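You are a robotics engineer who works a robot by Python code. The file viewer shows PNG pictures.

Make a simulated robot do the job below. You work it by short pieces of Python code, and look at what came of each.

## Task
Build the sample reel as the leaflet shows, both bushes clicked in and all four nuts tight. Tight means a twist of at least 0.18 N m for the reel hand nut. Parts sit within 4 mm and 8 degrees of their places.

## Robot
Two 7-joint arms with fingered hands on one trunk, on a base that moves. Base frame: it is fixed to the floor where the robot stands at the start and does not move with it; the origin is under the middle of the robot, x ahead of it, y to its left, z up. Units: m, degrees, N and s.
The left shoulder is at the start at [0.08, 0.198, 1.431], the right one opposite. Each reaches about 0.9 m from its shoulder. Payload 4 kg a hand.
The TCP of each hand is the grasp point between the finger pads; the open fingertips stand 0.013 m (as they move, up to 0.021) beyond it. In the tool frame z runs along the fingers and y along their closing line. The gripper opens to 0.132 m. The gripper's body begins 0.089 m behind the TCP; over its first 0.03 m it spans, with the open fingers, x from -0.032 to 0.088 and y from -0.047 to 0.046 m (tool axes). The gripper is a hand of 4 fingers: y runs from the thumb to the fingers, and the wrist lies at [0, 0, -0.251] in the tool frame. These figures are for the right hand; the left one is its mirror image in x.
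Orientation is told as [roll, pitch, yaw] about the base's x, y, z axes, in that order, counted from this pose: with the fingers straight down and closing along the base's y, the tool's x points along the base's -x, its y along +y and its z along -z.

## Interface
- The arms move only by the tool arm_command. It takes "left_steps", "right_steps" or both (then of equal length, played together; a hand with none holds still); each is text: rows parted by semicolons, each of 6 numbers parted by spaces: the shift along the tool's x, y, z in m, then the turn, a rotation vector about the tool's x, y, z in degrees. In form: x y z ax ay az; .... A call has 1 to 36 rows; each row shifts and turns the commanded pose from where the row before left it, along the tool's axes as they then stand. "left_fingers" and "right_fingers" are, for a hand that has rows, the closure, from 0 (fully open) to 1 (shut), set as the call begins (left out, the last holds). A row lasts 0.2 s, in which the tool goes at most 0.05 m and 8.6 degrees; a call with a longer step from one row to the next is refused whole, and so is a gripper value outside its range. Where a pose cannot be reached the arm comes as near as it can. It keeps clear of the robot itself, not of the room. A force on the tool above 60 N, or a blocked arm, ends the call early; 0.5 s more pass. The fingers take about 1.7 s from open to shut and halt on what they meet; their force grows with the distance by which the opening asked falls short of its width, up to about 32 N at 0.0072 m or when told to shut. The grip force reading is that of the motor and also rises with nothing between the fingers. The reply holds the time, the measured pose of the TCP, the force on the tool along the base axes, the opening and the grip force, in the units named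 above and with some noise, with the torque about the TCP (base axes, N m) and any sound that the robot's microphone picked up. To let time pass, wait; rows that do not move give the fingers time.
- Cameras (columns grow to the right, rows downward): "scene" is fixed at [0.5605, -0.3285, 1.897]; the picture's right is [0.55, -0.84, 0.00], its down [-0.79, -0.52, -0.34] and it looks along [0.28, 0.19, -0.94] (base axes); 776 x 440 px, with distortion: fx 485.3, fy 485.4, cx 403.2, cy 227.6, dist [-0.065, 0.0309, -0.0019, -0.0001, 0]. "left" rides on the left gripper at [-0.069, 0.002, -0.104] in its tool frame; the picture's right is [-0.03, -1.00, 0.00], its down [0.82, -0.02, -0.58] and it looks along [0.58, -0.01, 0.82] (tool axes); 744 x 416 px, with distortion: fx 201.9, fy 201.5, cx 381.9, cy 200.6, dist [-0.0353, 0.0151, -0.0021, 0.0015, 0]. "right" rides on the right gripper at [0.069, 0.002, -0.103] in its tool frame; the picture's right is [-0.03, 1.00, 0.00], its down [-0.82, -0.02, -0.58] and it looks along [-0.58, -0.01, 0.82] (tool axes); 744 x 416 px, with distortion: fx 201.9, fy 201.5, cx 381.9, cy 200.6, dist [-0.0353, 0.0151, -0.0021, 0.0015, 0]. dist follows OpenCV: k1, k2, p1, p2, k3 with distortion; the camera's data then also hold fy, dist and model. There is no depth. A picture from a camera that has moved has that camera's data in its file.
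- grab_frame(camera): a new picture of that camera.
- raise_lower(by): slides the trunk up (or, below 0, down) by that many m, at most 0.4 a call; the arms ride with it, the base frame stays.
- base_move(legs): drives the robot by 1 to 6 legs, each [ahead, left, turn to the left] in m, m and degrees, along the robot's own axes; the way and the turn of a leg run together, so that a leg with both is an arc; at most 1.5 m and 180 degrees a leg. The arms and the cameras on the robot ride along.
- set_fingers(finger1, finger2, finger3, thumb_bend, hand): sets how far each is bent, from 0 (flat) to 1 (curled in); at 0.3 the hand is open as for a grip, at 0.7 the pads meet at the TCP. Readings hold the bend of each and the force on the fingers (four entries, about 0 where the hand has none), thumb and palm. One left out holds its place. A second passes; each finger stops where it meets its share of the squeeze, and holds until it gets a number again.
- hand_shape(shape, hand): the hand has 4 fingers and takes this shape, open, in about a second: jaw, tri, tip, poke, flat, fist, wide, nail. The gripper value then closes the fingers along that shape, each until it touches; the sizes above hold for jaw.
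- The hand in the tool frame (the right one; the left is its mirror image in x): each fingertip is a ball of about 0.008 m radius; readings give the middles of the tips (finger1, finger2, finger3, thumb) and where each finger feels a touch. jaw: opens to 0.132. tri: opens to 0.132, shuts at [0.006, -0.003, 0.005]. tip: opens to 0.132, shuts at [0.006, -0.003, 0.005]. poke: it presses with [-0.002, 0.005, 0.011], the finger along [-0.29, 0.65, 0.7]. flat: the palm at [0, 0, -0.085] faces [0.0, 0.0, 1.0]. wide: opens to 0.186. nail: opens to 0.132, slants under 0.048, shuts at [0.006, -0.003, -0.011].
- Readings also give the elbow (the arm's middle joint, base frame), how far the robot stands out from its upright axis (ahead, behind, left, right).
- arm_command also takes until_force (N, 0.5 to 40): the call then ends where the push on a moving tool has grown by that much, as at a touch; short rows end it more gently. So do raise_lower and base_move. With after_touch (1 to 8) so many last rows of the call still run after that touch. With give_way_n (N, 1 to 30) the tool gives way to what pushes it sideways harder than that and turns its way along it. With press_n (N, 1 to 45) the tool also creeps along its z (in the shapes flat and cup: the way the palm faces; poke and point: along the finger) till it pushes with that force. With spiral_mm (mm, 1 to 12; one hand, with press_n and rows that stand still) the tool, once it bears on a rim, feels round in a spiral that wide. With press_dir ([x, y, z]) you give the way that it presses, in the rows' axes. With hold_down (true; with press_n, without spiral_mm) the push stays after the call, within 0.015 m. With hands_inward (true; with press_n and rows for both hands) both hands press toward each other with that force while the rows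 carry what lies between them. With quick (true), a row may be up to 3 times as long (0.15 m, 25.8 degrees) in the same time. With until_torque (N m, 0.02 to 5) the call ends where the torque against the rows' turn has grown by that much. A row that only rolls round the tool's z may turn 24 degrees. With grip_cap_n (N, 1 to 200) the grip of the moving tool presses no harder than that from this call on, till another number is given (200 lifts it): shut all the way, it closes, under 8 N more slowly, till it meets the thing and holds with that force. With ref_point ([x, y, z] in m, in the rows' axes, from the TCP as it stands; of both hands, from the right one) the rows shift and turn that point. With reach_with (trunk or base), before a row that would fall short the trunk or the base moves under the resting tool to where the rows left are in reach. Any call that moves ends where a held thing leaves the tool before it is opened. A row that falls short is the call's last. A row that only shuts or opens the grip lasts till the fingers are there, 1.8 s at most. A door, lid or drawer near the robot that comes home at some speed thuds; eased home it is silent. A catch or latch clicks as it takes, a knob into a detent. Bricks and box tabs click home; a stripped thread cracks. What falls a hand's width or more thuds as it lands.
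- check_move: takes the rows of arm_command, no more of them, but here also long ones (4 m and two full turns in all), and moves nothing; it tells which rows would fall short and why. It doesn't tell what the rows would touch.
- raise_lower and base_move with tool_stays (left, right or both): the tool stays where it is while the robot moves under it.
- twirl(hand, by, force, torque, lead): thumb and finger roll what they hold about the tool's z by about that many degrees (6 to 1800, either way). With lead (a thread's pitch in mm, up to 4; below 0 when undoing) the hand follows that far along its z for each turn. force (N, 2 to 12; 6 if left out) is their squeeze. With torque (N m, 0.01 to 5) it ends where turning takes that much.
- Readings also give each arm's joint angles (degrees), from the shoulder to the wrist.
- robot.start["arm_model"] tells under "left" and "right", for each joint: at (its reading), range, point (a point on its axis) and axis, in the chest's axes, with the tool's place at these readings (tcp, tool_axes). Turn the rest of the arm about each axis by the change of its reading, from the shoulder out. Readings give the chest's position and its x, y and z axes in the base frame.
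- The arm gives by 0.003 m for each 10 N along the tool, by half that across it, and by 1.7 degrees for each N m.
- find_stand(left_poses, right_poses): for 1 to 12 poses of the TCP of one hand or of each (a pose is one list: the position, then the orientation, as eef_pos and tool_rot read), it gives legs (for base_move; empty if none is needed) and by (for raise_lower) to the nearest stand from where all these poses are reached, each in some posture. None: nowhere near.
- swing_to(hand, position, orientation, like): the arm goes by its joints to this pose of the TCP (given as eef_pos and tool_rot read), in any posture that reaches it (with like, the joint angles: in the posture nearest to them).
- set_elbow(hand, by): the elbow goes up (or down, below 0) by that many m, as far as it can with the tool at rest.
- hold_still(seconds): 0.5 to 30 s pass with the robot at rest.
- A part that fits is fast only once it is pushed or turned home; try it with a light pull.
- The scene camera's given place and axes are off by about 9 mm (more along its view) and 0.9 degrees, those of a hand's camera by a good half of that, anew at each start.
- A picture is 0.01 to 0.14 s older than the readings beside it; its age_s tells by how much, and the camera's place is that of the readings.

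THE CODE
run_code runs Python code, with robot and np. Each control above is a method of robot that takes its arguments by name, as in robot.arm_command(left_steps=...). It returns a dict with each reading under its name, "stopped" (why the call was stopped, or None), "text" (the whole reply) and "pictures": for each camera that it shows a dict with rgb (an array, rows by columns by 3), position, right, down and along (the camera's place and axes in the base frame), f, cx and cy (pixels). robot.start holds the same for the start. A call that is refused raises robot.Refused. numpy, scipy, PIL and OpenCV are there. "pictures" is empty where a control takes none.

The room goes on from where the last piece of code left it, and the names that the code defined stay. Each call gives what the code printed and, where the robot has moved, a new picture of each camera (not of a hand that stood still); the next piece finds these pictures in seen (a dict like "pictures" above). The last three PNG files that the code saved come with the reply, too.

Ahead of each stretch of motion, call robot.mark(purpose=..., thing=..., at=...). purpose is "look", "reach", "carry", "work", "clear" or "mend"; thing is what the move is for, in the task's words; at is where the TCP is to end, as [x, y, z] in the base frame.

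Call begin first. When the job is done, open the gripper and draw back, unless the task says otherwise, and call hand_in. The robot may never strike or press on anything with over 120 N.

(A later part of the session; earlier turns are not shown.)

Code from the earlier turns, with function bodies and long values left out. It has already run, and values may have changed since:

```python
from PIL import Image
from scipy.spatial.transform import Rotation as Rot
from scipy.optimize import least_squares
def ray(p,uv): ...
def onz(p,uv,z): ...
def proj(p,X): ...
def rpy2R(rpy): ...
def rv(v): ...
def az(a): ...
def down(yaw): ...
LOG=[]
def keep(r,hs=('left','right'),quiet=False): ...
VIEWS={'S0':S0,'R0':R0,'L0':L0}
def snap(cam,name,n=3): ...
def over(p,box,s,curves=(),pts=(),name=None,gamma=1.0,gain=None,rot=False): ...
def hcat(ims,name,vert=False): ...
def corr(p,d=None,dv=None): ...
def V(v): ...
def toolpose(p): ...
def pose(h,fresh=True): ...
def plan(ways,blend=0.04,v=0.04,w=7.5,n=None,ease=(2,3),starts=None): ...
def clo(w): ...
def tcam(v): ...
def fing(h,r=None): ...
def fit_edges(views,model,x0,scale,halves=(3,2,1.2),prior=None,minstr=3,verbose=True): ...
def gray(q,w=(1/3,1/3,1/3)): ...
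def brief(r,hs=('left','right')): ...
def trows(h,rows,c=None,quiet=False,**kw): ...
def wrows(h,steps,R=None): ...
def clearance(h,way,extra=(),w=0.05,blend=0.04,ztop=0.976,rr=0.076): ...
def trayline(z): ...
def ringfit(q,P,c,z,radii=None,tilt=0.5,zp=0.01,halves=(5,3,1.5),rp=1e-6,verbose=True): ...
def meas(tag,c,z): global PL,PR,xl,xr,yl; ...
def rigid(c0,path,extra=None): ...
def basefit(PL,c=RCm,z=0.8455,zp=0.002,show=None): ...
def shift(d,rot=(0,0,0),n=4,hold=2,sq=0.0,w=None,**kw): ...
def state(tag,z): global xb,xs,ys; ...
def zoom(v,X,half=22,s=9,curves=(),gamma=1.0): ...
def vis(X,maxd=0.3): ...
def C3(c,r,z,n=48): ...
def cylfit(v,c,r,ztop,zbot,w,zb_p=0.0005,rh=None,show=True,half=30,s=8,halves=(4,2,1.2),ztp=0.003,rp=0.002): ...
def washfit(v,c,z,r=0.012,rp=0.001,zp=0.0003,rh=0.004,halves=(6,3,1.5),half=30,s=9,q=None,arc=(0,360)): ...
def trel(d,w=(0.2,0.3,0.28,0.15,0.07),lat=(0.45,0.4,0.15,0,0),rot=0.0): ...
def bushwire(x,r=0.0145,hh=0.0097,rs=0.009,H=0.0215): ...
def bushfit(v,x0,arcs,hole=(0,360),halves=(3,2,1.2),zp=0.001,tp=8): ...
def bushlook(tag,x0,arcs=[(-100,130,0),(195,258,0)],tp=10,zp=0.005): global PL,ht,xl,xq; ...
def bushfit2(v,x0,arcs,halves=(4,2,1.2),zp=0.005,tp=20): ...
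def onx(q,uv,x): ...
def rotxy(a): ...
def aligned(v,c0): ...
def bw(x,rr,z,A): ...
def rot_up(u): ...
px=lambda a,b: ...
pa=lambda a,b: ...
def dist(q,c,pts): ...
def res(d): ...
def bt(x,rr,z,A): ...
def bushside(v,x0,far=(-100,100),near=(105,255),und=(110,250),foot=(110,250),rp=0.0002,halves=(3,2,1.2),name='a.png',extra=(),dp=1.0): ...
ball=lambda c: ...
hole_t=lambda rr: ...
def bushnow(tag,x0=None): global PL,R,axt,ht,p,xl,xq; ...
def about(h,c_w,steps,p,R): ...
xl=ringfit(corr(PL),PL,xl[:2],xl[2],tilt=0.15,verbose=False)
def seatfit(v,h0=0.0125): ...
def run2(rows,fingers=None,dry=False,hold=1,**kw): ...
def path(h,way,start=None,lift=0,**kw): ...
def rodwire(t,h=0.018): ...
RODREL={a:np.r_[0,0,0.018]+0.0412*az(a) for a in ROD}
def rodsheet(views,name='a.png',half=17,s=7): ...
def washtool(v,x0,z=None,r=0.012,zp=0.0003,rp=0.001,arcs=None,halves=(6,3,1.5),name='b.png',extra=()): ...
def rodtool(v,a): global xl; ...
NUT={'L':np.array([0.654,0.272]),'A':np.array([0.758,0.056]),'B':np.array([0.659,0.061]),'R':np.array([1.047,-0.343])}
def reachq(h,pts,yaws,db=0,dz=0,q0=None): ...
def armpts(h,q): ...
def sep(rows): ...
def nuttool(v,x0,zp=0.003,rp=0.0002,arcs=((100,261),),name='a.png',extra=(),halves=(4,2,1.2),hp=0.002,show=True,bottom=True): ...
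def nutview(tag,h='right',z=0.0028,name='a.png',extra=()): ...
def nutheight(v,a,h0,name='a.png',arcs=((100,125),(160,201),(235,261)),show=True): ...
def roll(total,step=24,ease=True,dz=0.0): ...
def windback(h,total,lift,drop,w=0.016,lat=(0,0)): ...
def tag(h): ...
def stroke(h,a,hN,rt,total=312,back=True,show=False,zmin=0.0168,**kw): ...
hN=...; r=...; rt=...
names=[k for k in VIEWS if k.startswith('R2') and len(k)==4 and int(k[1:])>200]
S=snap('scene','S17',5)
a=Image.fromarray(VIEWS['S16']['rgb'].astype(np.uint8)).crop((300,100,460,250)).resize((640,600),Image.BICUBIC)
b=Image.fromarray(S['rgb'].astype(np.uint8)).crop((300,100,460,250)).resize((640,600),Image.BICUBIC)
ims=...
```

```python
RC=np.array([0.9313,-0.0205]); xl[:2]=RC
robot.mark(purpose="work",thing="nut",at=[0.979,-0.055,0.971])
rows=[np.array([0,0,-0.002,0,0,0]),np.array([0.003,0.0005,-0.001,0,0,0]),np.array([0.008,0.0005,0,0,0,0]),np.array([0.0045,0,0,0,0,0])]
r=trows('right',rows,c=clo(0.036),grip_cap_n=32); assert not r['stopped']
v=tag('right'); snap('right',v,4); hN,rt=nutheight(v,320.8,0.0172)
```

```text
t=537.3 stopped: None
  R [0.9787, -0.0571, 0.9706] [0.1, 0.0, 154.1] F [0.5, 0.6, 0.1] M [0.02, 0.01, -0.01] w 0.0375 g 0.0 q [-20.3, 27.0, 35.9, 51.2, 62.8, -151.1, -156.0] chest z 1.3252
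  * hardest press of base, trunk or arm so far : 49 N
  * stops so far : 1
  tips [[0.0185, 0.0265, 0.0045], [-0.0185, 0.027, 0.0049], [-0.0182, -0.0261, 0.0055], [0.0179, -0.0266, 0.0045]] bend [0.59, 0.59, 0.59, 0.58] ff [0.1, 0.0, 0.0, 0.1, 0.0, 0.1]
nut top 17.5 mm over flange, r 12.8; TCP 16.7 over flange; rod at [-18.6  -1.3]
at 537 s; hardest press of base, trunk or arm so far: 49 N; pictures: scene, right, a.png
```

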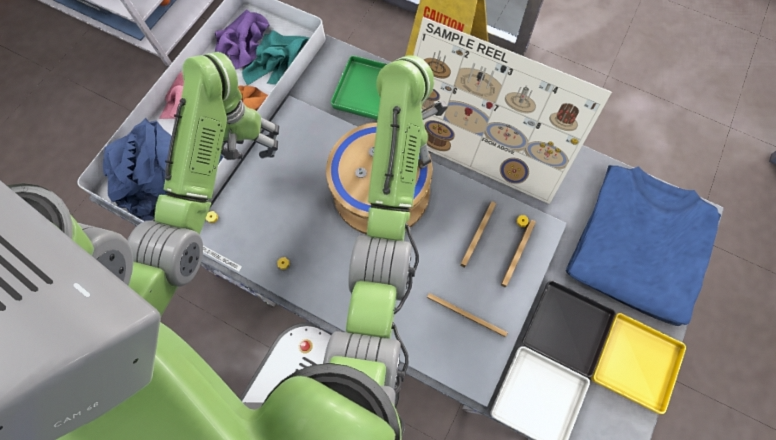

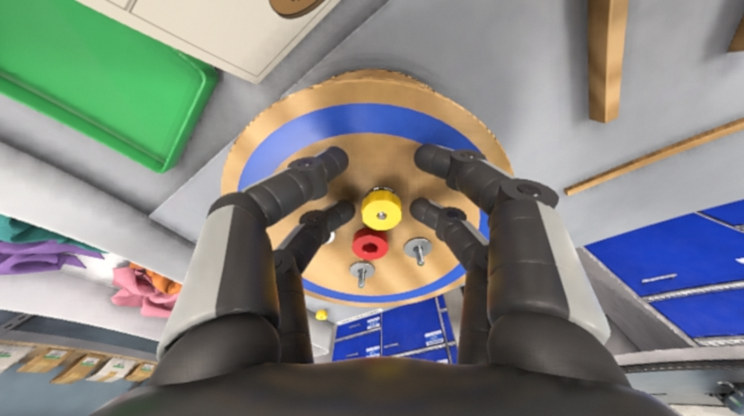

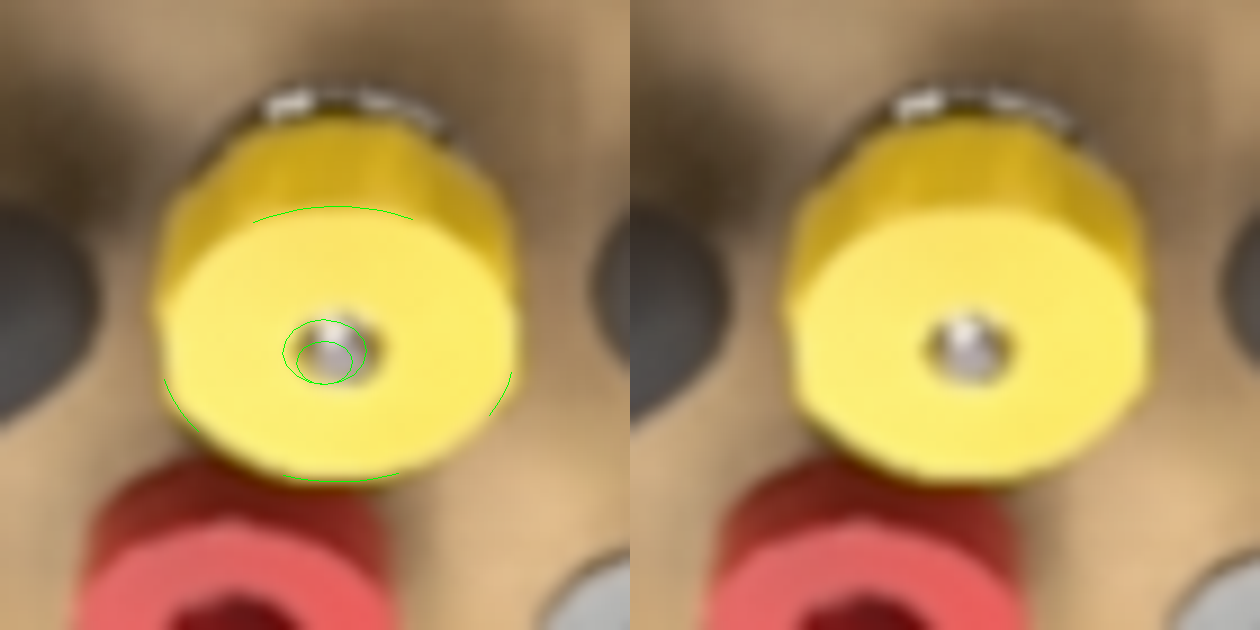

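```python
def nuttorque(h,r,ct,bias=None):
    R=rpy2R(r[h+'_tool_rot']); F=np.array(r.get(h+'_mean force',r[h+'_contact_force'])); M=np.array(r[h+'_moment'])
    return (M-np.cross(R@ct,F))[2],F
CT=np.array([-0.0184,0,0.005])
r=keep(robot.set_fingers(finger2=0.78,finger3=0.78,hand='right'),hs=('right',)); fing('right'); print(nuttorque('right',r,CT))
def twist(h,deg,ct,n=None,shift=(0,0,0),hold=3,**kw):
    n=n or max(1,int(np.ceil(abs(deg)/3)))
    rows=[np.r_[np.array(shift)/n,0,0,deg/n]]*n+[np.zeros(6)]*hold
    r=trows(h,rows,quiet=True,ref_point=[float(v) for v in ct],**kw); T,F=nuttorque(h,r,ct); Ft=rpy2R(r[h+'_tool_rot']).T@F
    print('t %.1f yaw %.1f torque %.3f Ftool'%(r['clock'],r[h+'_tool_rot'][2],T),Ft.round(1),'ff',r[h+'_finger forces'][:5],'tips',[(np.array(t)*1e3).round(1).tolist() for t in r[h+'_fingertips']],r['stopped'],r.get('heard')); return r,T,Ft
r,T,Ft=twist('right',8,CT)
```

```text
t=538.7 stopped: None
  R [0.9794, -0.0571, 0.9701] [0.1, 0.1, 154.1] F [-1.0, -0.1, 0.6] M [0.0, -0.06, 0.01] w 0.0376 g 10.2 q [-20.4, 27.0, 35.7, 51.4, 62.6, -150.9, -156.2] chest z 1.3252
  * right_mean force : [-0.25, 0.27, -0.13]
  * right_touch : [None, [-0.0192, 0.0121, 0.0041], [-0.0175, -0.0138, 0.004], None]
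  * hardest press of base, trunk or arm so far : 49 N
  * stops so far : 1
  tips [[0.0185, 0.0265, 0.0045], [-0.0178, 0.0174, 0.0039], [-0.0175, -0.0178, 0.0044], [0.0179, -0.0266, 0.0045]] bend [0.59, 0.65, 0.64, 0.58] ff [0.1, 10.5, 9.5, 0.0, 0.0, 0.0]
(np.float64(0.012461536215038847), array([-0.25,  0.27, -0.13]))
t 540.0 yaw 146.8 torque 0.236 Ftool [0.3 1.3 1.8] ff [0.0, 11.4, 10.2, 0.0, 0.0] tips [[18.5, 26.5, 4.5], [-18.6, 17.5, 4.5], [-17.5, -17.8, 4.4], [17.9, -26.6, 4.5]] None None
at 540 s; hardest press of base, trunk or arm so far: 49 N; pictures: scene, right
```

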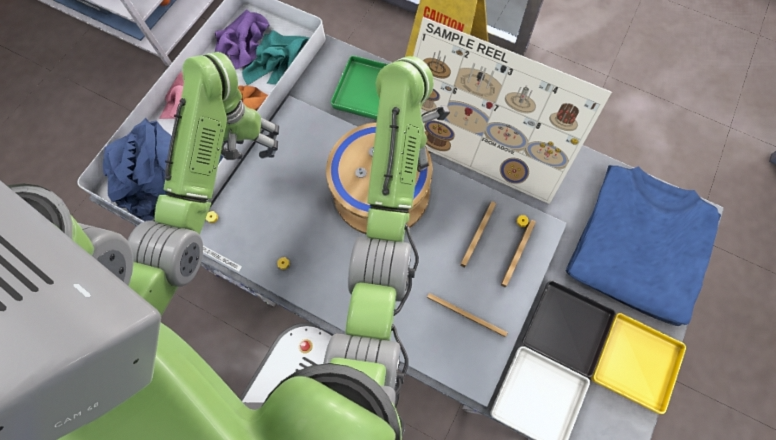

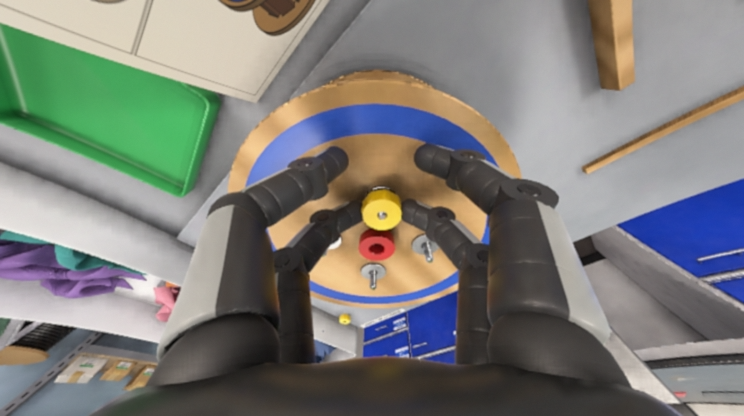

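```python
v0=tag('right'); snap('right',v0,4)
r,T,Ft=twist('right',5,CT,shift=(0,0.0003,0.0003))
v1=tag('right'); snap('right',v1,4)
r=keep(robot.hold_still(seconds=0.5),quiet=True); print(nuttorque('right',r,CT))
qt=tcam(v1); u=proj(qt,np.array([-0.018,0,0.0]))
hcat([over(tcam(v),(u[0]-30,u[1]-32,u[0]+30,u[1]+25),8,gamma=0.9) for v in('R213',v0,v1)],'a.png')
```

```text
t 541.1 yaw 141.7 torque 0.255 Ftool [ 0.4 -0.3  1.3] ff [0.1, 12.5, 12.2, 0.1, 0.0] tips [[18.5, 26.5, 4.5], [-18.6, 17.5, 4.5], [-17.5, -17.8, 4.4], [17.9, -26.6, 4.5]] None None
(np.float64(0.22967172554295245), array([ 0.26, -0.92, -0.81]))
at 542 s; hardest press of base, trunk or arm so far: 49 N; pictures: scene, right, a.png
```

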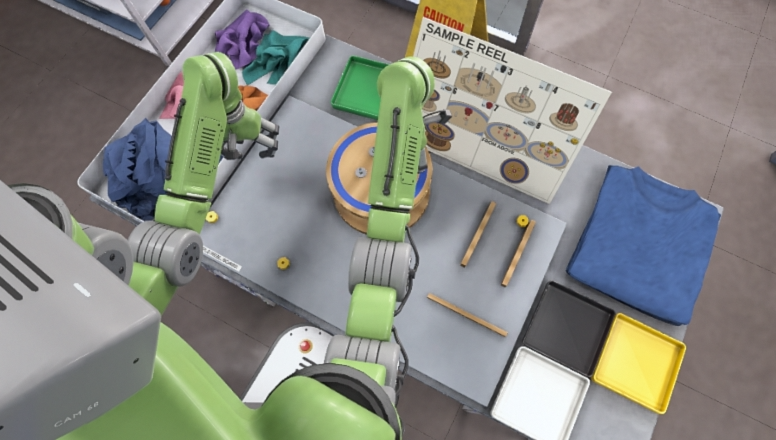

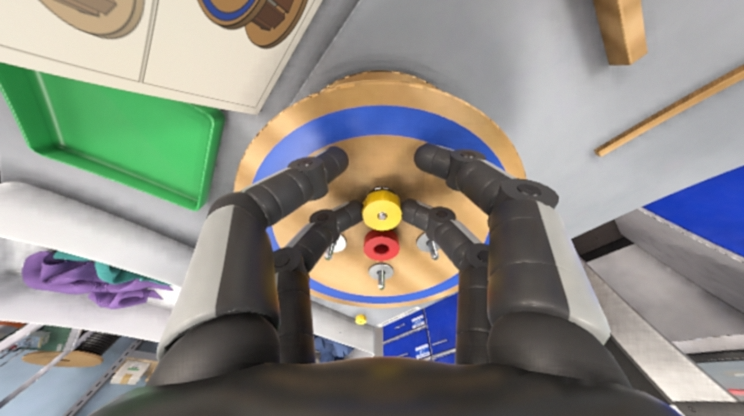

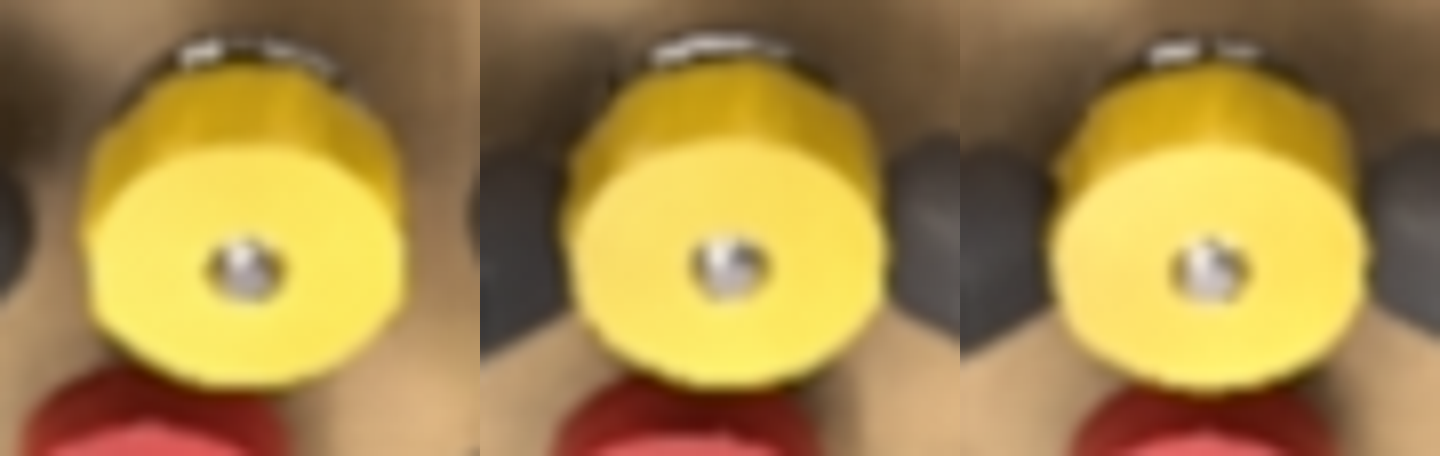

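```python
def holepx(v,X,half=14):
    q=V(v); u=proj(q,np.array(X)); P=VIEWS[v]['rgb'].astype(float); x0,y0=int(u[0])-half,int(u[1])-half; c=P[y0:y0+2*half+1,x0:x0+2*half+1]
    yel=(c[...,0]-c[...,2]>60); from scipy import ndimage as ndi
    m=ndi.binary_erosion(ndi.binary_fill_holes(yel&(c[...,1]>0.85*np.percentile(c[...,1][yel],70))),iterations=1); g=np.where(m,np.median(c[...,1][m])-c[...,1],0); g[g<0.4*g.max()]=0
    yy,xx=np.mgrid[:g.shape[0],:g.shape[1]]; return np.array([x0+(g*xx).sum()/g.sum(),y0+(g*yy).sum()/g.sum()])
pR,RR=pose('right'); Rf=down(95.8); pf=np.r_[NUT['R'],0.872]-Rf@np.array([0.018,0,0])
wayR=[(pR+[0,0,0.032],RR),(np.array([1.015,-0.20,0.995]),down(118)),(pf+[-0.003,0.003,0.05],down(97)),(pf,Rf)]
rows={'right':[np.zeros(6)]*2+path('right',wayR,blend=0.03,ease=(3,3))}
c_=clearance('right',wayR,w=0.04,rr=0.116,ztop=0.955,blend=0.03); print(c_); run2(rows,dry=True)
robot.mark(purpose="reach",thing="nut",at=[round(float(v),4) for v in pf-[0,0,0.024]])
r=run2(rows,fingers={'right':clo(0.040)},grip_cap_n=12); assert not r['stopped']
PR=snap('right','R120',5); S=snap('scene','S18',4); p,R=toolpose(PR)
xn=nuttool('R120',R.T@(np.r_[NUT['R'],0.8475]-p),zp=0.005,arcs=((100,261),),bottom=None,halves=(8,4,1.5)); print(xn,p+R@xn[:3])
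```

```text
(np.float64(0.0058), np.float64(0.859))
right [0.141 0.303 0.525] [   9.   33.   19.   47.   43. -123. -147.]
16 every row is in reach
t=546.4 stopped: None
  R [1.0428, -0.3215, 0.8695] [0.0, -0.1, 95.2] F [-0.2, -0.6, 0.8] M [0.0, 0.02, -0.03] w 0.0414 g 0.0 q [8.7, 29.9, 24.9, 43.3, 41.8, -121.3, -147.3] chest z 1.3285
  * hardest press of base, trunk or arm so far : 49 N
  * stops so far : 1
fit [ 0.0171 -0.0004  0.0278  0.0132  0.011   0.0033] n 63 med px 0.11
[ 0.0171 -0.0004  0.0278  0.0132  0.011   0.0033] [ 1.043  -0.3397  0.8429]
at 546 s; hardest press of base, trunk or arm so far: 49 N; pictures: scene, right, a.png
```

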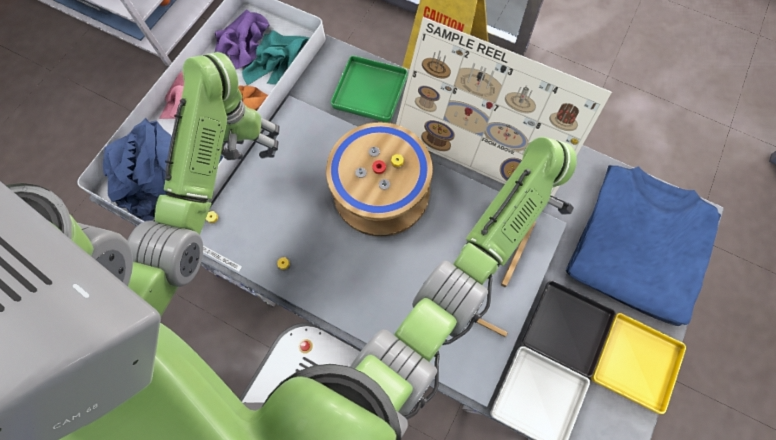

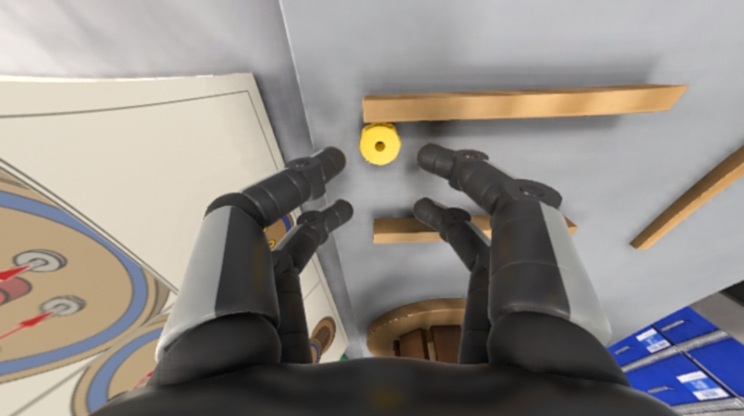

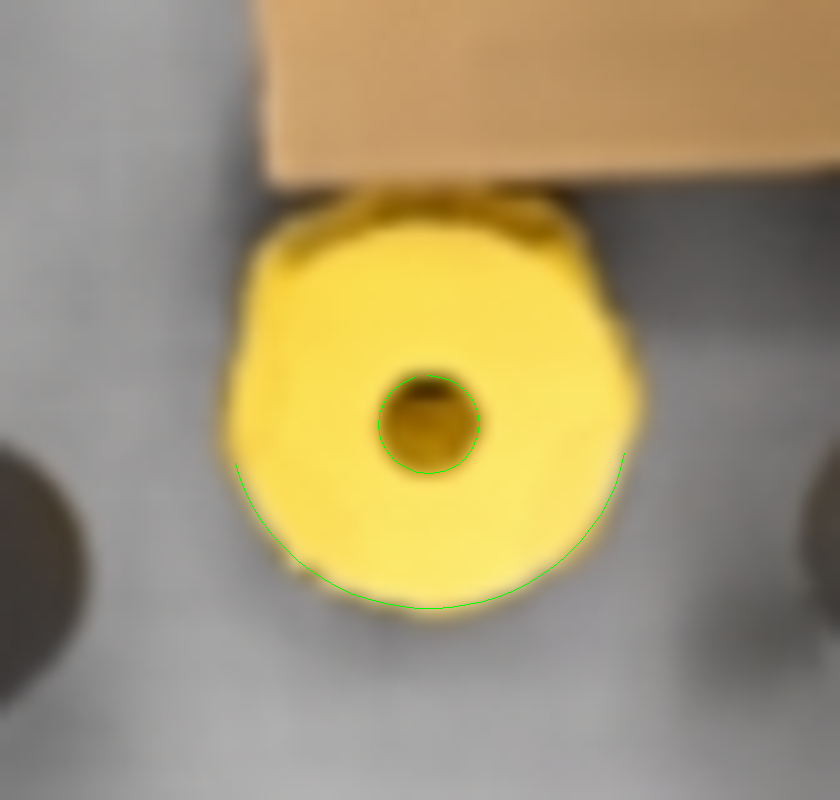

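```python
ims=[]
for v,n,hf,du in(('L76','L',34,(0,-8)),('L77','L',34,(0,-8)),('L79','L',34,(-8,-8)),('R87','R',20,(0,0)),('R86','R',20,(0,0))):
    q=V(v); X=np.r_[NUT[n],0.838]; u=proj(q,X)+du
    ims.append(np.array(over(q,(u[0]-hf,u[1]-hf*0.7,u[0]+hf,u[1]+hf*0.7),10,gamma=1.0).resize((640,448),Image.BICUBIC)))
ims.append(ims[-1]*0)
Image.fromarray(np.vstack([np.hstack(ims[:3]),np.hstack(ims[3:])])).save('a.png')
from scipy import ndimage as ndi
def silh(v,c):
    qt=tcam(v); P=VIEWS[v]; u=proj(qt,np.array(c)); g=gray(P,(0.5,0.5,-1)); A=np.arange(0,360,3.); out=[]
    for a in A:
        d=np.array([np.cos(np.radians(a)),np.sin(np.radians(a))]); ts=np.arange(12,32,0.1); val=ndi.map_coordinates(g,[u[1]+ts*d[1],u[0]+ts*d[0]],order=3,mode='nearest'); i=np.argmin(np.gradient(ndi.gaussian_filter1d(val,5))); out.append(u+ts[i]*d)
    return qt,np.array(out)
def silfit(v,c,r=0.0132,hh=0.0115):
    qt,E=silh(v,c); D=ray(qt,E); o=qt['position']
    def res(x):
        zs=x[2]+np.linspace(0,hh,12); t=(zs[None]-o[2])/D[:,2:3]; P=o[:2]+t[...,None]*D[:,None,:2]; return (np.linalg.norm(P-x[:2],axis=2).min(1)-r)*1e3
    s=least_squares(res,np.array(c,float)-[0,0,0.005],x_scale=0.001,loss='soft_l1',f_scale=0.5); return s.x
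for v,c,ref in(('R93',[0,0,0.012],None),('R94',[0,0,0.008],0.014),('R98',[-0.002,0,0.008],0.014),('R109',[0,0,0.005],'rod'),('R111',[0,0,0.004],'rod'),('R206',[0,0,0.004],'rod'),('R208',[0,0,0.003],'rod'),('R212',[-0.002,0,0.003],'rod'),('R213',[-0.018,0,0.004],'rod')):
    x=silfit(v,c); fz=rodtool(v,320.8)[0][2]+0.0187 if ref=='rod' else ref or 0.0182
    print(v,x.round(4),'top over surface %.1f'%((fz-x[2])*1e3))
```

```text
R93 [-0.001   0.      0.0083] top over surface 9.9
R94 [-0.      0.0004  0.0028] top over surface 11.2
R98 [-0.0044  0.0002  0.0056] top over surface 8.4
R109 [-0.0017  0.0001  0.0032] top over surface 17.4
R111 [-0.0014  0.0001  0.0014] top over surface 17.6
R206 [-0.0025  0.0008  0.0018] top over surface 14.5
R208 [-0.0029 -0.0004  0.0011] top over surface 14.2
R212 [-0.0041  0.0011 -0.0001] top over surface 15.1
R213 [-0.0211 -0.0004  0.0023] top over surface 14.4
at 546 s; hardest press of base, trunk or arm so far: 49 N; pictures: a.png
```

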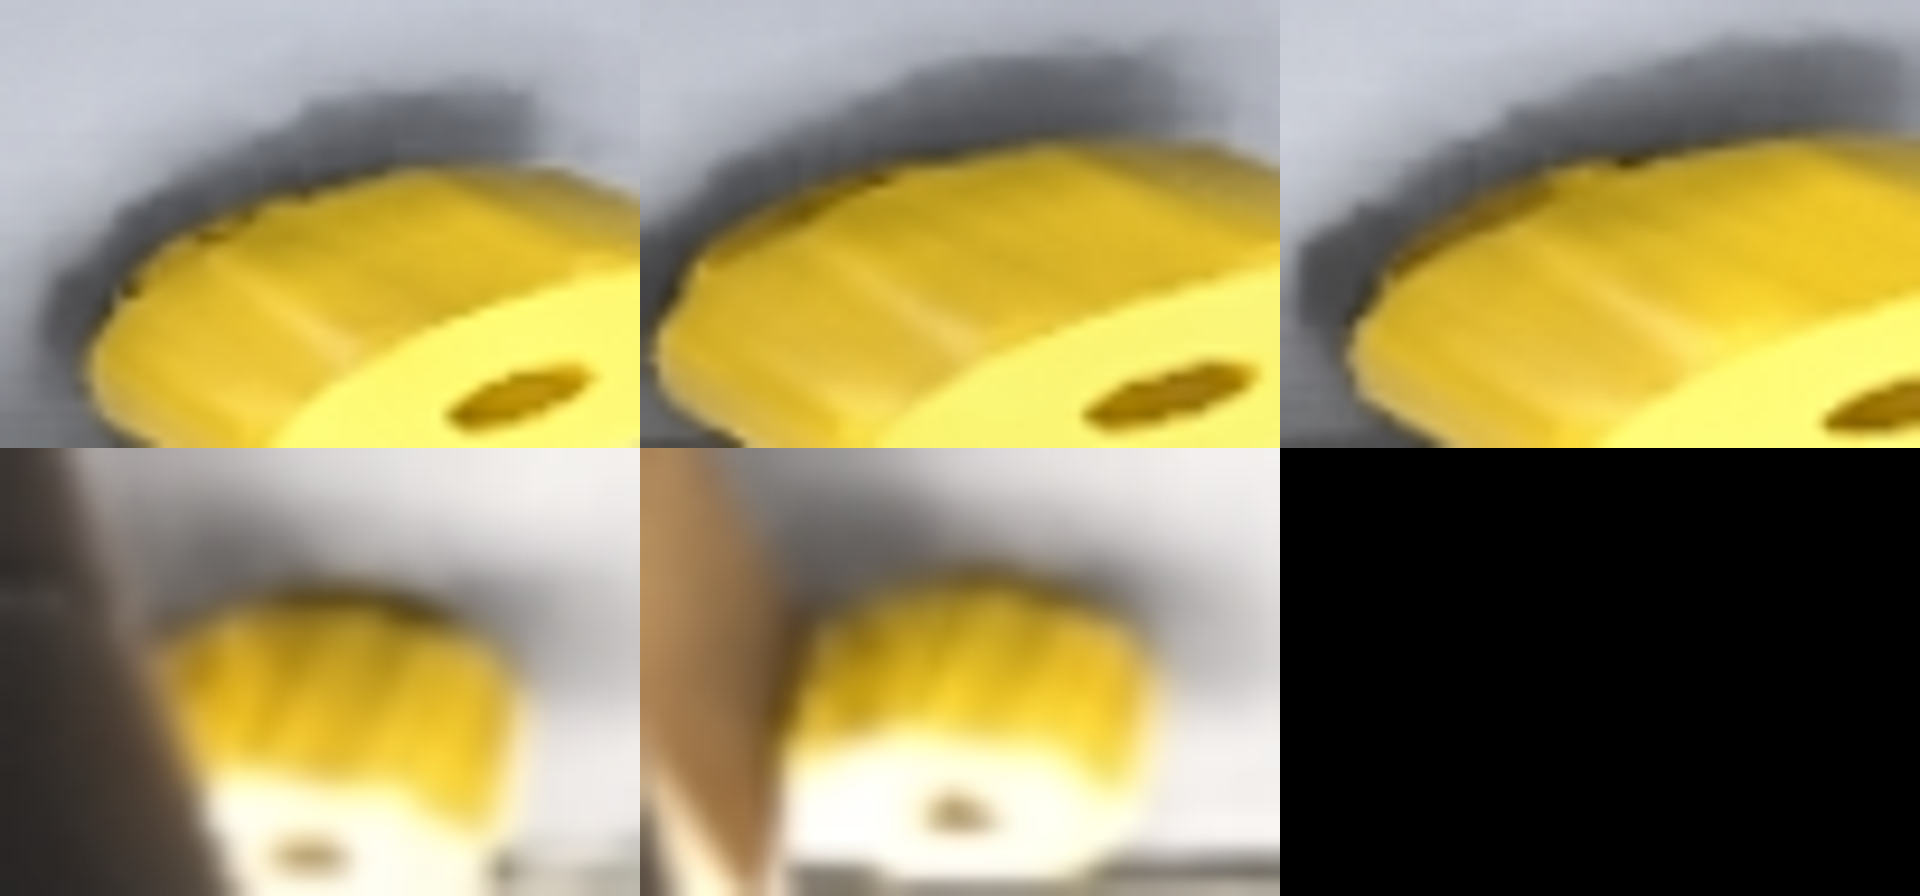

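```python
r=trows('right',trel([0.0002,-0.0004,0.0208]),c=clo(0.034)); assert not r['stopped']
PR=snap('right','R121',4); xn=silfit('R121',[0.018,0,0.008],r=0.0129); print(xn)
qt=tcam('R121'); u=proj(qt,xn); over(qt,(u[0]-60,u[1]-45,u[0]+60,u[1]+40),7,[C3(xn,0.0129,xn[2],36)]+ball(np.array(r['right_fingertips'][0]))+ball(np.array(r['right_fingertips'][3])),name='a.png')
```

```text
t=547.7 stopped: None
  R [1.0438, -0.3238, 0.8485] [0.0, -0.1, 95.2] F [-0.5, -0.6, 0.1] M [0.01, -0.02, -0.01] w 0.0346 g 0.2 q [8.9, 31.4, 21.4, 42.1, 39.1, -116.4, -150.2] chest z 1.3285
  * hardest press of base, trunk or arm so far : 49 N
  * stops so far : 1
  tips [[0.0174, 0.0252, 0.0048], [-0.0178, 0.0255, 0.0046], [-0.0176, -0.0253, 0.0049], [0.0178, -0.0254, 0.0047]] bend [0.6, 0.6, 0.6, 0.6] ff [0.1, 0.1, 0.1, 0.0, 0.0, 0.0]
[0.0164 0.0003 0.0043]
at 548 s; hardest press of base, trunk or arm so far: 49 N; pictures: scene, right, a.png
```

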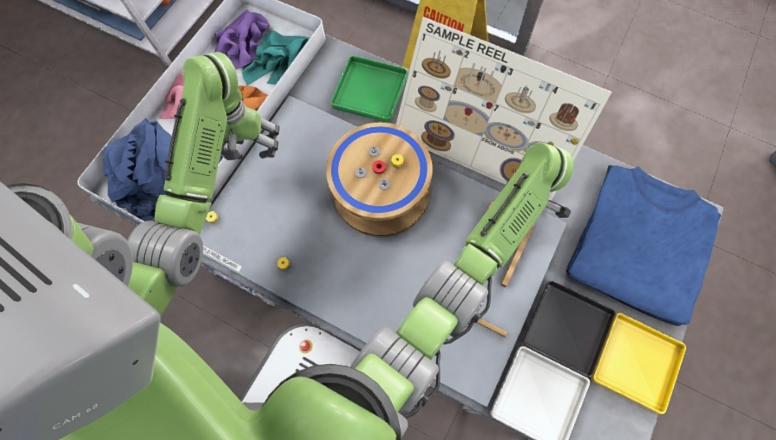

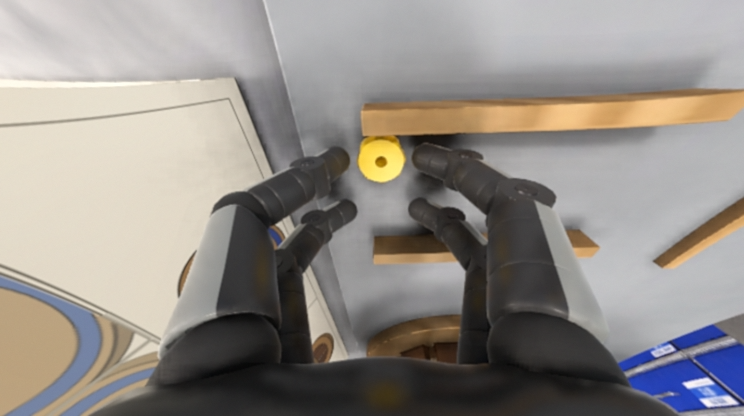

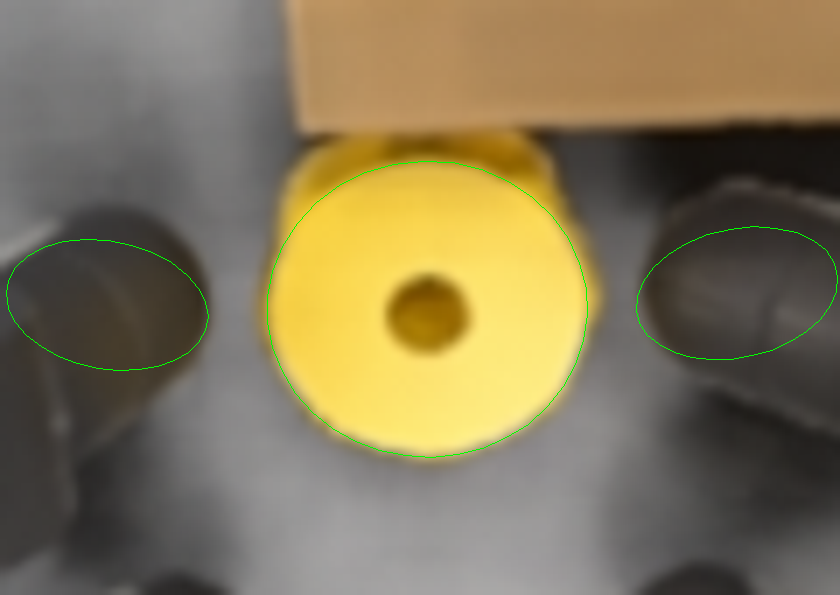

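```python
r=keep(robot.set_fingers(finger1=0.70,thumb_bend=0.70,hand='right'),hs=('right',)); fing('right'); assert min(r['right_finger forces'][0],r['right_finger forces'][4])>2.5
for a in RODREL: RODREL[a]=np.r_[0.0,0.0003,0.0187]+0.0412*az(a-1.2)
pR,RR=pose('right'); Rf=down(146); NB=np.array([0.018,0,0.0155]); pf=np.r_[RC,0.955]+RODREL[140.8]+[0,0,0.008]-Rf@NB
wayR=[(pR+[-0.002,0.003,0.06],RR),(np.array([1.01,-0.26,0.995]),down(108)),(pf+[0.02,-0.05,0.018],down(143)),(pf,Rf)]
rows={'right':path('right',wayR,lift=1,blend=0.04,ease=(3,3))}
c_=clearance('right',wayR,w=0.034,rr=0.116,ztop=0.955); c2=clearance('right',wayR,w=0.034,rr=0.056,ztop=0.974); s_=sep(rows); print(c_,c2,s_); run2(rows,dry=True); assert c_[0]>0.01 and c2[0]>0.003 and s_[1][0]>0.04
robot.mark(purpose="carry",thing="nut",at=[round(float(v),4) for v in pf-[0,0,0.018]])
r=run2(rows); assert not r['stopped']; fing('right')
PR=snap('right','R122',5); rt,xr=rodtool('R122',140.8); print('rod',rt,xr)
xn=silfit('R122',[0.018,0,0.007],r=0.0129); print(xn); qt=tcam('R122'); u=proj(qt,xn); p,R=toolpose(PR)
rw=[c for a in RODREL for c in rodwire(RODREL[a])]; rw=[(c+xr[:3]-p)@R for c in rw]
over(qt,(u[0]-100,u[1]-140,u[0]+100,u[1]+60),5,[C3(xn,0.0129,xn[2],36)]+rw,name='a.png')
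```

```text
t=549.0 stopped: None
  R [1.0442, -0.3229, 0.8508] [-0.1, 0.0, 95.3] F [3.4, 0.5, 3.1] M [-0.06, 0.02, 0.03] w 0.0229 g 7.9 q [8.8, 31.5, 21.5, 42.1, 39.0, -116.5, -150.2] chest z 1.3286
  * right_mean force : [0.57, -0.04, 1.04]
  * right_touch : [[0.0195, 0.0247, 0.0104], None, None, [0.0185, -0.0053, 0.0067]]
  * hardest press of base, trunk or arm so far : 49 N
  * stops so far : 1
  tips [[0.0181, 0.0272, 0.0096], [-0.0178, 0.0255, 0.0046], [-0.0176, -0.0253, 0.0049], [0.019, -0.0096, 0.005]] bend [0.57, 0.6, 0.6, 0.69] ff [8.3, 0.0, 0.0, 0.1, 7.1, 0.0]
(np.float64(0.0292), np.float64(0.8415)) (np.float64(0.0102), np.float64(0.8415)) ('hand-hand, arm axes, hand-arm axis', array([0.11 , 0.229, 0.167]))
right [0.097 0.25  0.479] [ -33.   12.   60.   45.   68. -158. -130.]
17 every row is in reach
t=553.4 stopped: None
  R [0.8855, 0.0174, 0.9945] [-0.1, -0.1, 145.9] F [1.0, 0.2, 0.9] M [-0.02, -0.01, 0.0] w 0.0224 g 5.9 q [-32.8, 9.7, 63.2, 40.5, 61.3, -149.2, -136.9] chest z 1.3395
  * right_touch : [[0.0201, 0.026, 0.01], None, None, [0.0175, -0.0012, 0.006]]
  * hardest press of base, trunk or arm so far : 49 N
  * stops so far : 1
  tips [[0.0172, 0.0314, 0.0094], [-0.0178, 0.0255, 0.0046], [-0.0176, -0.0253, 0.0049], [0.0192, -0.0067, 0.0046]] bend [0.55, 0.6, 0.6, 0.7] ff [5.8, 0.0, 0.1, 0.0, 5.8, 0.1]
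rod [0.0199 0.0025 0.0229] [ 0.9305 -0.0228  0.9531  0.2319  0.0256  0.0883  0.1041]
[0.0115 0.0011 0.0035]
at 553 s; hardest press of base, trunk or arm so far: 49 N; pictures: scene, right, a.png
```

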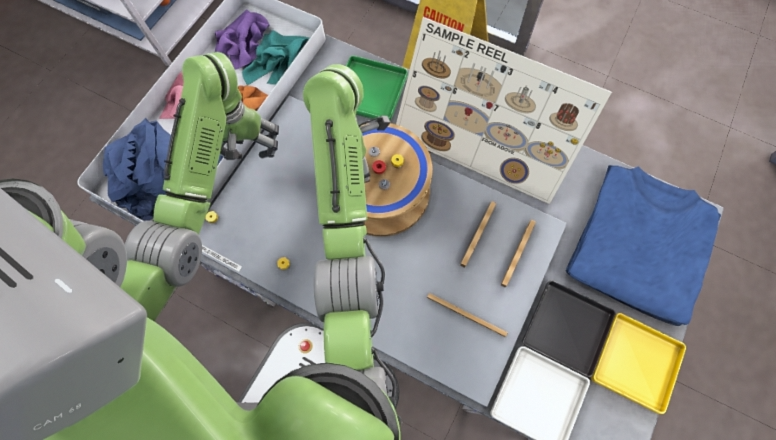

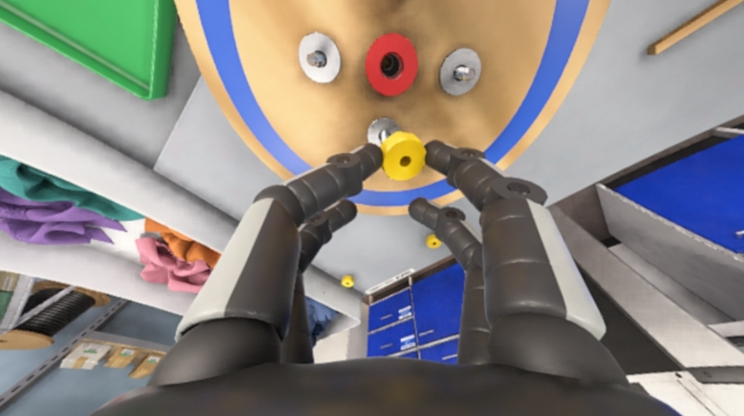

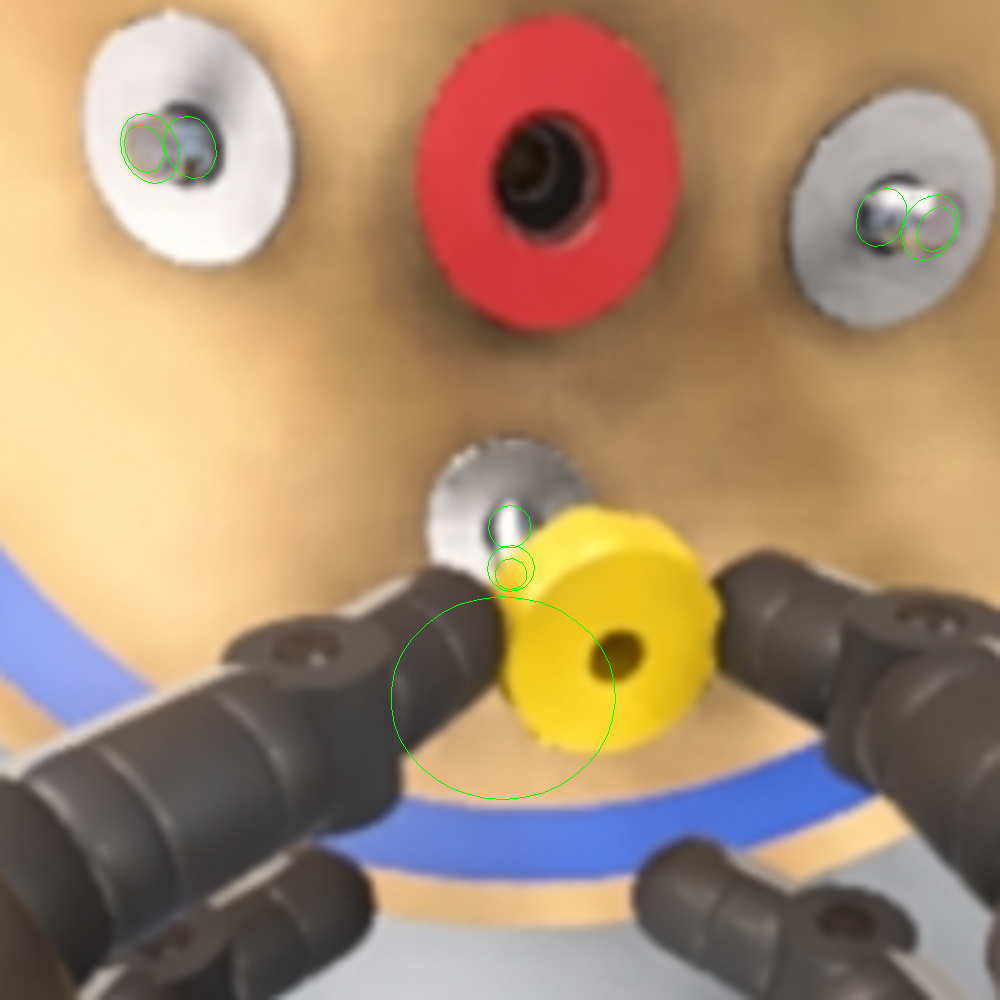

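```python
def nutpose(v,x0,near=(-80,80),far=(100,261),side=(-75,40),zp=0.002,tp=15,name='a.png',extra=(),halves=(4,2,1.2)):
    """x = top centre, tilt about x, tilt about y, r top, r side, knob height"""
    qt=tcam(v); P=VIEWS[v]; a0=0 if P['cam']=='right' else 180
    def m(x,vi):
        if vi==0: return [(bt(x,x[5]+0.0002,0,a0+np.arange(*far,5.)),0),(bt(x,x[6],x[7],a0+np.arange(*side,4.)),0)]
        return [(bt(x,x[5],0,a0+np.arange(*near,5.)),0),(bt(x,0.0031,0,np.arange(0,360,15.)),0)]
    x=fit_edges([(qt,gray(P,(0.5,0.5,-1))),(qt,gray(P,(0.3,0.5,0.2)))],m,np.r_[x0[:5],0.0127,0.0131,0.0113],[.001]*3+[1,1]+[.001]*3,halves=halves,prior=[.01,.01,zp,tp,tp,.0002,.0002,.0004],minstr=2)
    u=proj(qt,x[:3]); hcat([over(qt,(u[0]-35,u[1]-40,u[0]+35,u[1]+30),9,c_) for c_ in([c for vi in(0,1) for c,s_ in m(x,vi)]+list(extra),[])],name)
    ax=rv([x[3],x[4],0])@[0,0,1.0]; print('axis',ax.round(3),'bottom',(x[:3]+ax*0.0145).round(4)); return x,ax
qt=tcam('R122'); uh=np.array([u[0]-100,u[1]-140]).astype(int)+(np.array([617,657])+0.5)/5-0.5; t0=onz(qt,uh,0.003); print(t0)
xn,axn=nutpose('R122',np.r_[t0,12,0],near=(-110,60),far=(110,241),side=(-65,45))
```

```text
[0.0173 0.0139 0.003 ]
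fit [ 0.0183  0.0136  0.0011 14.2923  5.3098  0.0122  0.013   0.0092] n 121 med px 0.13
axis [ 0.092 -0.247  0.965] bottom [0.0196 0.01   0.0151]
at 553 s; hardest press of base, trunk or arm so far: 49 N; pictures: a.png
```

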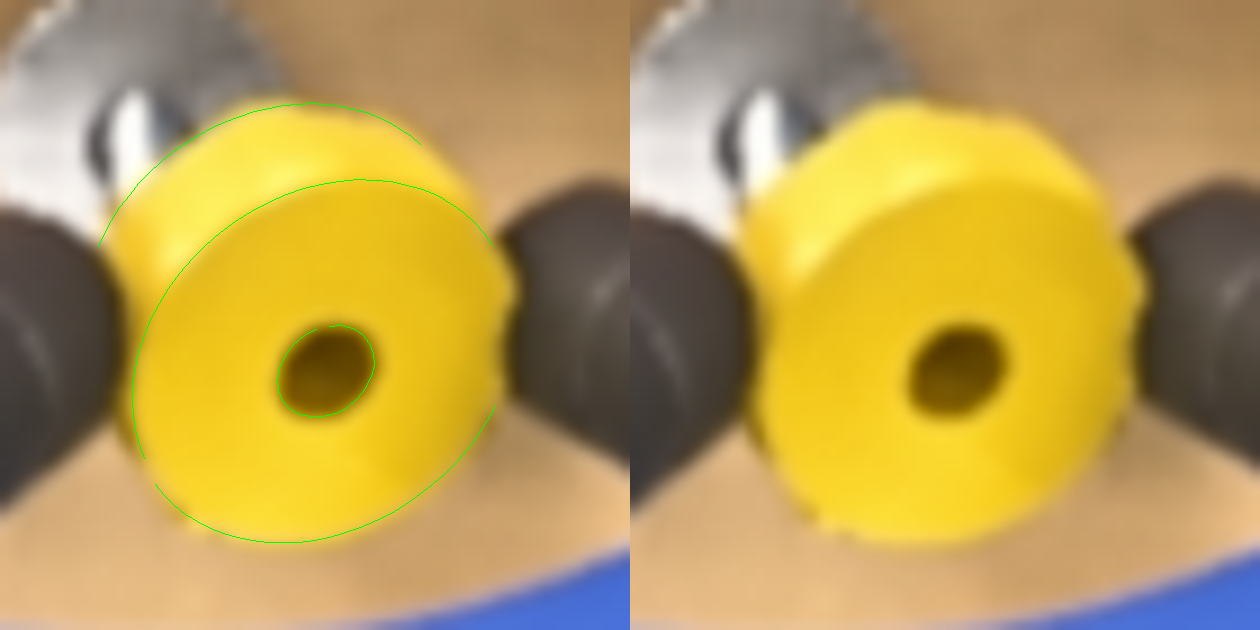

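```python
def level_to(h,v,ax,bot,a,gap):
    p,R=toolpose(VIEWS[v]); rt,xr=rodtool(v,a); aw=R@ax; k=np.cross(aw,[0,0,-1.0]); Rt=Rot.from_rotvec(k/np.linalg.norm(k)*np.arcsin(np.linalg.norm(k))).as_matrix()
    Rn=Rt@R; return (p,R),(p+R@rt+[0,0,gap]-Rn@bot,Rn)
ax_=rv([14.3,4.0,0])@[0,0,1.0]; bot=xn[:3]+ax_*0.0145
s0,s1=level_to('right','R122',ax_,bot,140.8,0.004)
rows=plan({'right':[s1]},starts={'right':s0},w=5.0,ease=(2,2))['right']+[np.zeros(6)]; print(len(rows))
r=trows('right',rows); assert not r['stopped']
def nutrel(tag_,a,x0,**kw):
    P=snap('right' if tag_[0]=='R' else 'left',tag_,5); rt,xr=rodtool(tag_,a); p,R=toolpose(P)
    x,ax=nutpose(tag_,x0,extra=[(c+xr[:3]-p)@R for c in rodwire(RODREL[a])],**kw)
    print('world axis',(R@ax).round(3),'bottom - rod tip mm',(R@(x[:3]+ax*0.0145-rt)*1e3).round(1),'top - rod tip',(R@(x[:3]-rt)*1e3).round(1)); return x,ax,rt,R
xn,axn,rt,R=nutrel('R123',140.8,xn,near=(-110,60),far=(110,241),side=(-65,45))
```

```text
7
t=555.1 stopped: None
  R [0.8932, 0.0239, 0.9903] [14.2, -3.8, 145.4] F [0.5, 0.3, -0.1] M [0.02, 0.0, 0.01] w 0.0224 g 5.4 q [-33.3, 32.5, 50.5, 17.5, 64.5, -153.9, -132.6] chest z 1.3395
  * right_touch : [[0.0206, 0.0262, 0.0088], None, None, [0.0183, -0.0003, 0.0055]]
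  * hardest press of base, trunk or arm so far : 49 N
  * stops so far : 1
fit [ 0.0183  0.0136  0.0011 13.9847  5.0076  0.0121  0.0129  0.0098] n 121 med px 0.16
axis [ 0.086 -0.241  0.967] bottom [0.0195 0.0101 0.0151]
world axis [ 0.013 -0.013 -1.   ] bottom - rod tip mm [ 0.4 -1.2  3.2] top - rod tip [ 0.2 -1.  17.7]
at 555 s; hardest press of base, trunk or arm so far: 49 N; pictures: scene, right, a.png
```

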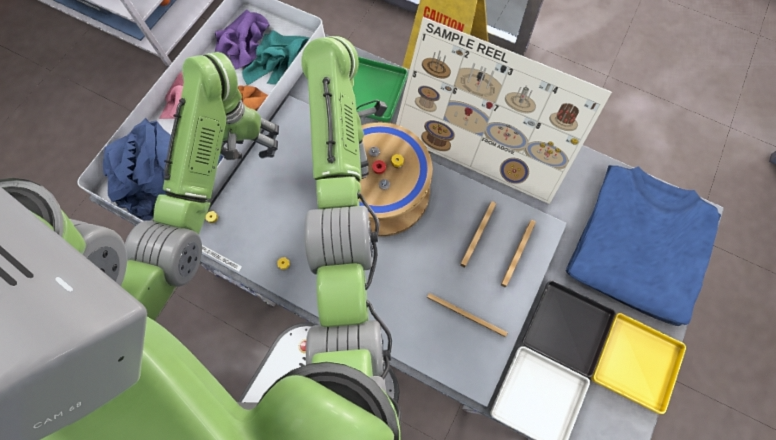

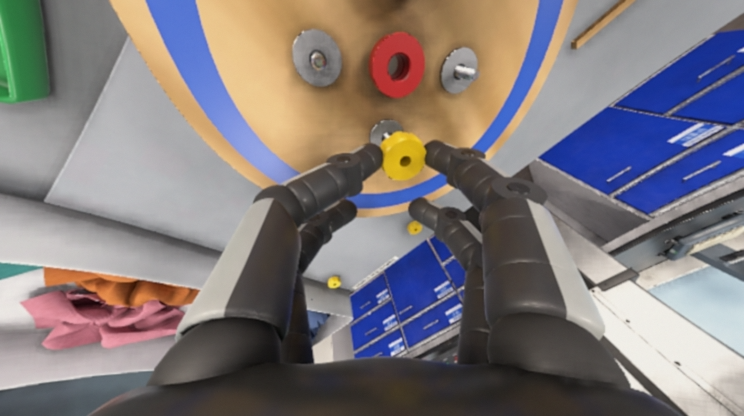

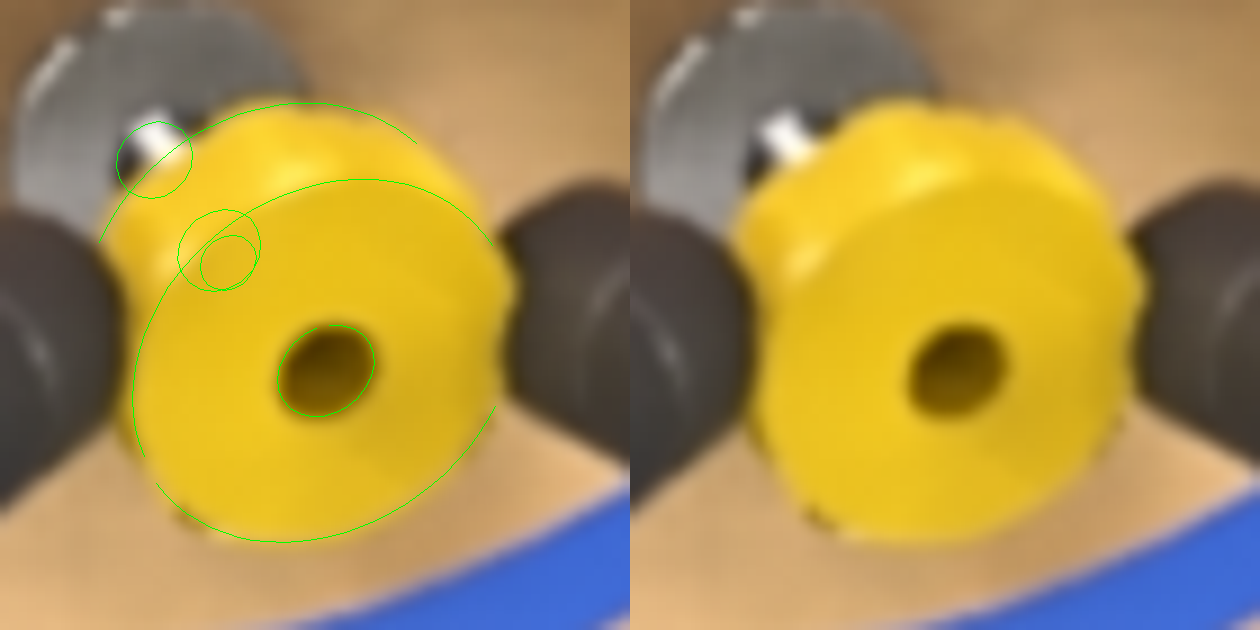

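```python
d=np.array([-0.0003,0.0011,0])
r=trows('right',wrows('right',[d*0.6+[0,0,-0.0005],d*0.4+[0,0,-0.001],[0,0,-0.0015],[0,0,-0.0015],[0,0,-0.001]]+[[0,0,0]]*3,R)); fing('right'); assert not r['stopped']
xn,axn,rt,R=nutrel('R124',140.8,xn,near=(-110,60),far=(110,241),side=(-65,45))
```

```text
t=556.7 stopped: None
  R [0.892, 0.0269, 0.9847] [14.2, -3.8, 145.5] F [1.6, 0.6, 0.4] M [0.0, 0.01, -0.02] w 0.0226 g 6.1 q [-33.5, 32.6, 49.2, 18.5, 63.8, -153.1, -133.2] chest z 1.3399
  * right_mean force : [1.19, -0.24, 0.22]
  * right_touch : [[0.0198, 0.026, 0.0073], None, None, [0.0178, -0.001, 0.0057]]
  * hardest press of base, trunk or arm so far : 49 N
  * stops so far : 1
  tips [[0.0172, 0.0314, 0.0094], [-0.0178, 0.0255, 0.0046], [-0.0176, -0.0253, 0.0049], [0.0192, -0.0067, 0.0046]] bend [0.55, 0.6, 0.6, 0.7] ff [5.7, 0.0, 0.0, 0.1, 6.1, 0.0]
fit [ 0.0179  0.0136  0.0014 13.7309 11.5245  0.0123  0.0129  0.01  ] n 121 med px 0.09
axis [ 0.198 -0.236  0.951] bottom [0.0207 0.0102 0.0152]
world axis [ 0.105 -0.078 -0.991] bottom - rod tip mm [ 1.4 -0.5 -1.8] top - rod tip [-0.1  0.6 12.6]
at 557 s; hardest press of base, trunk or arm so far: 49 N; pictures: scene, right, a.png
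```

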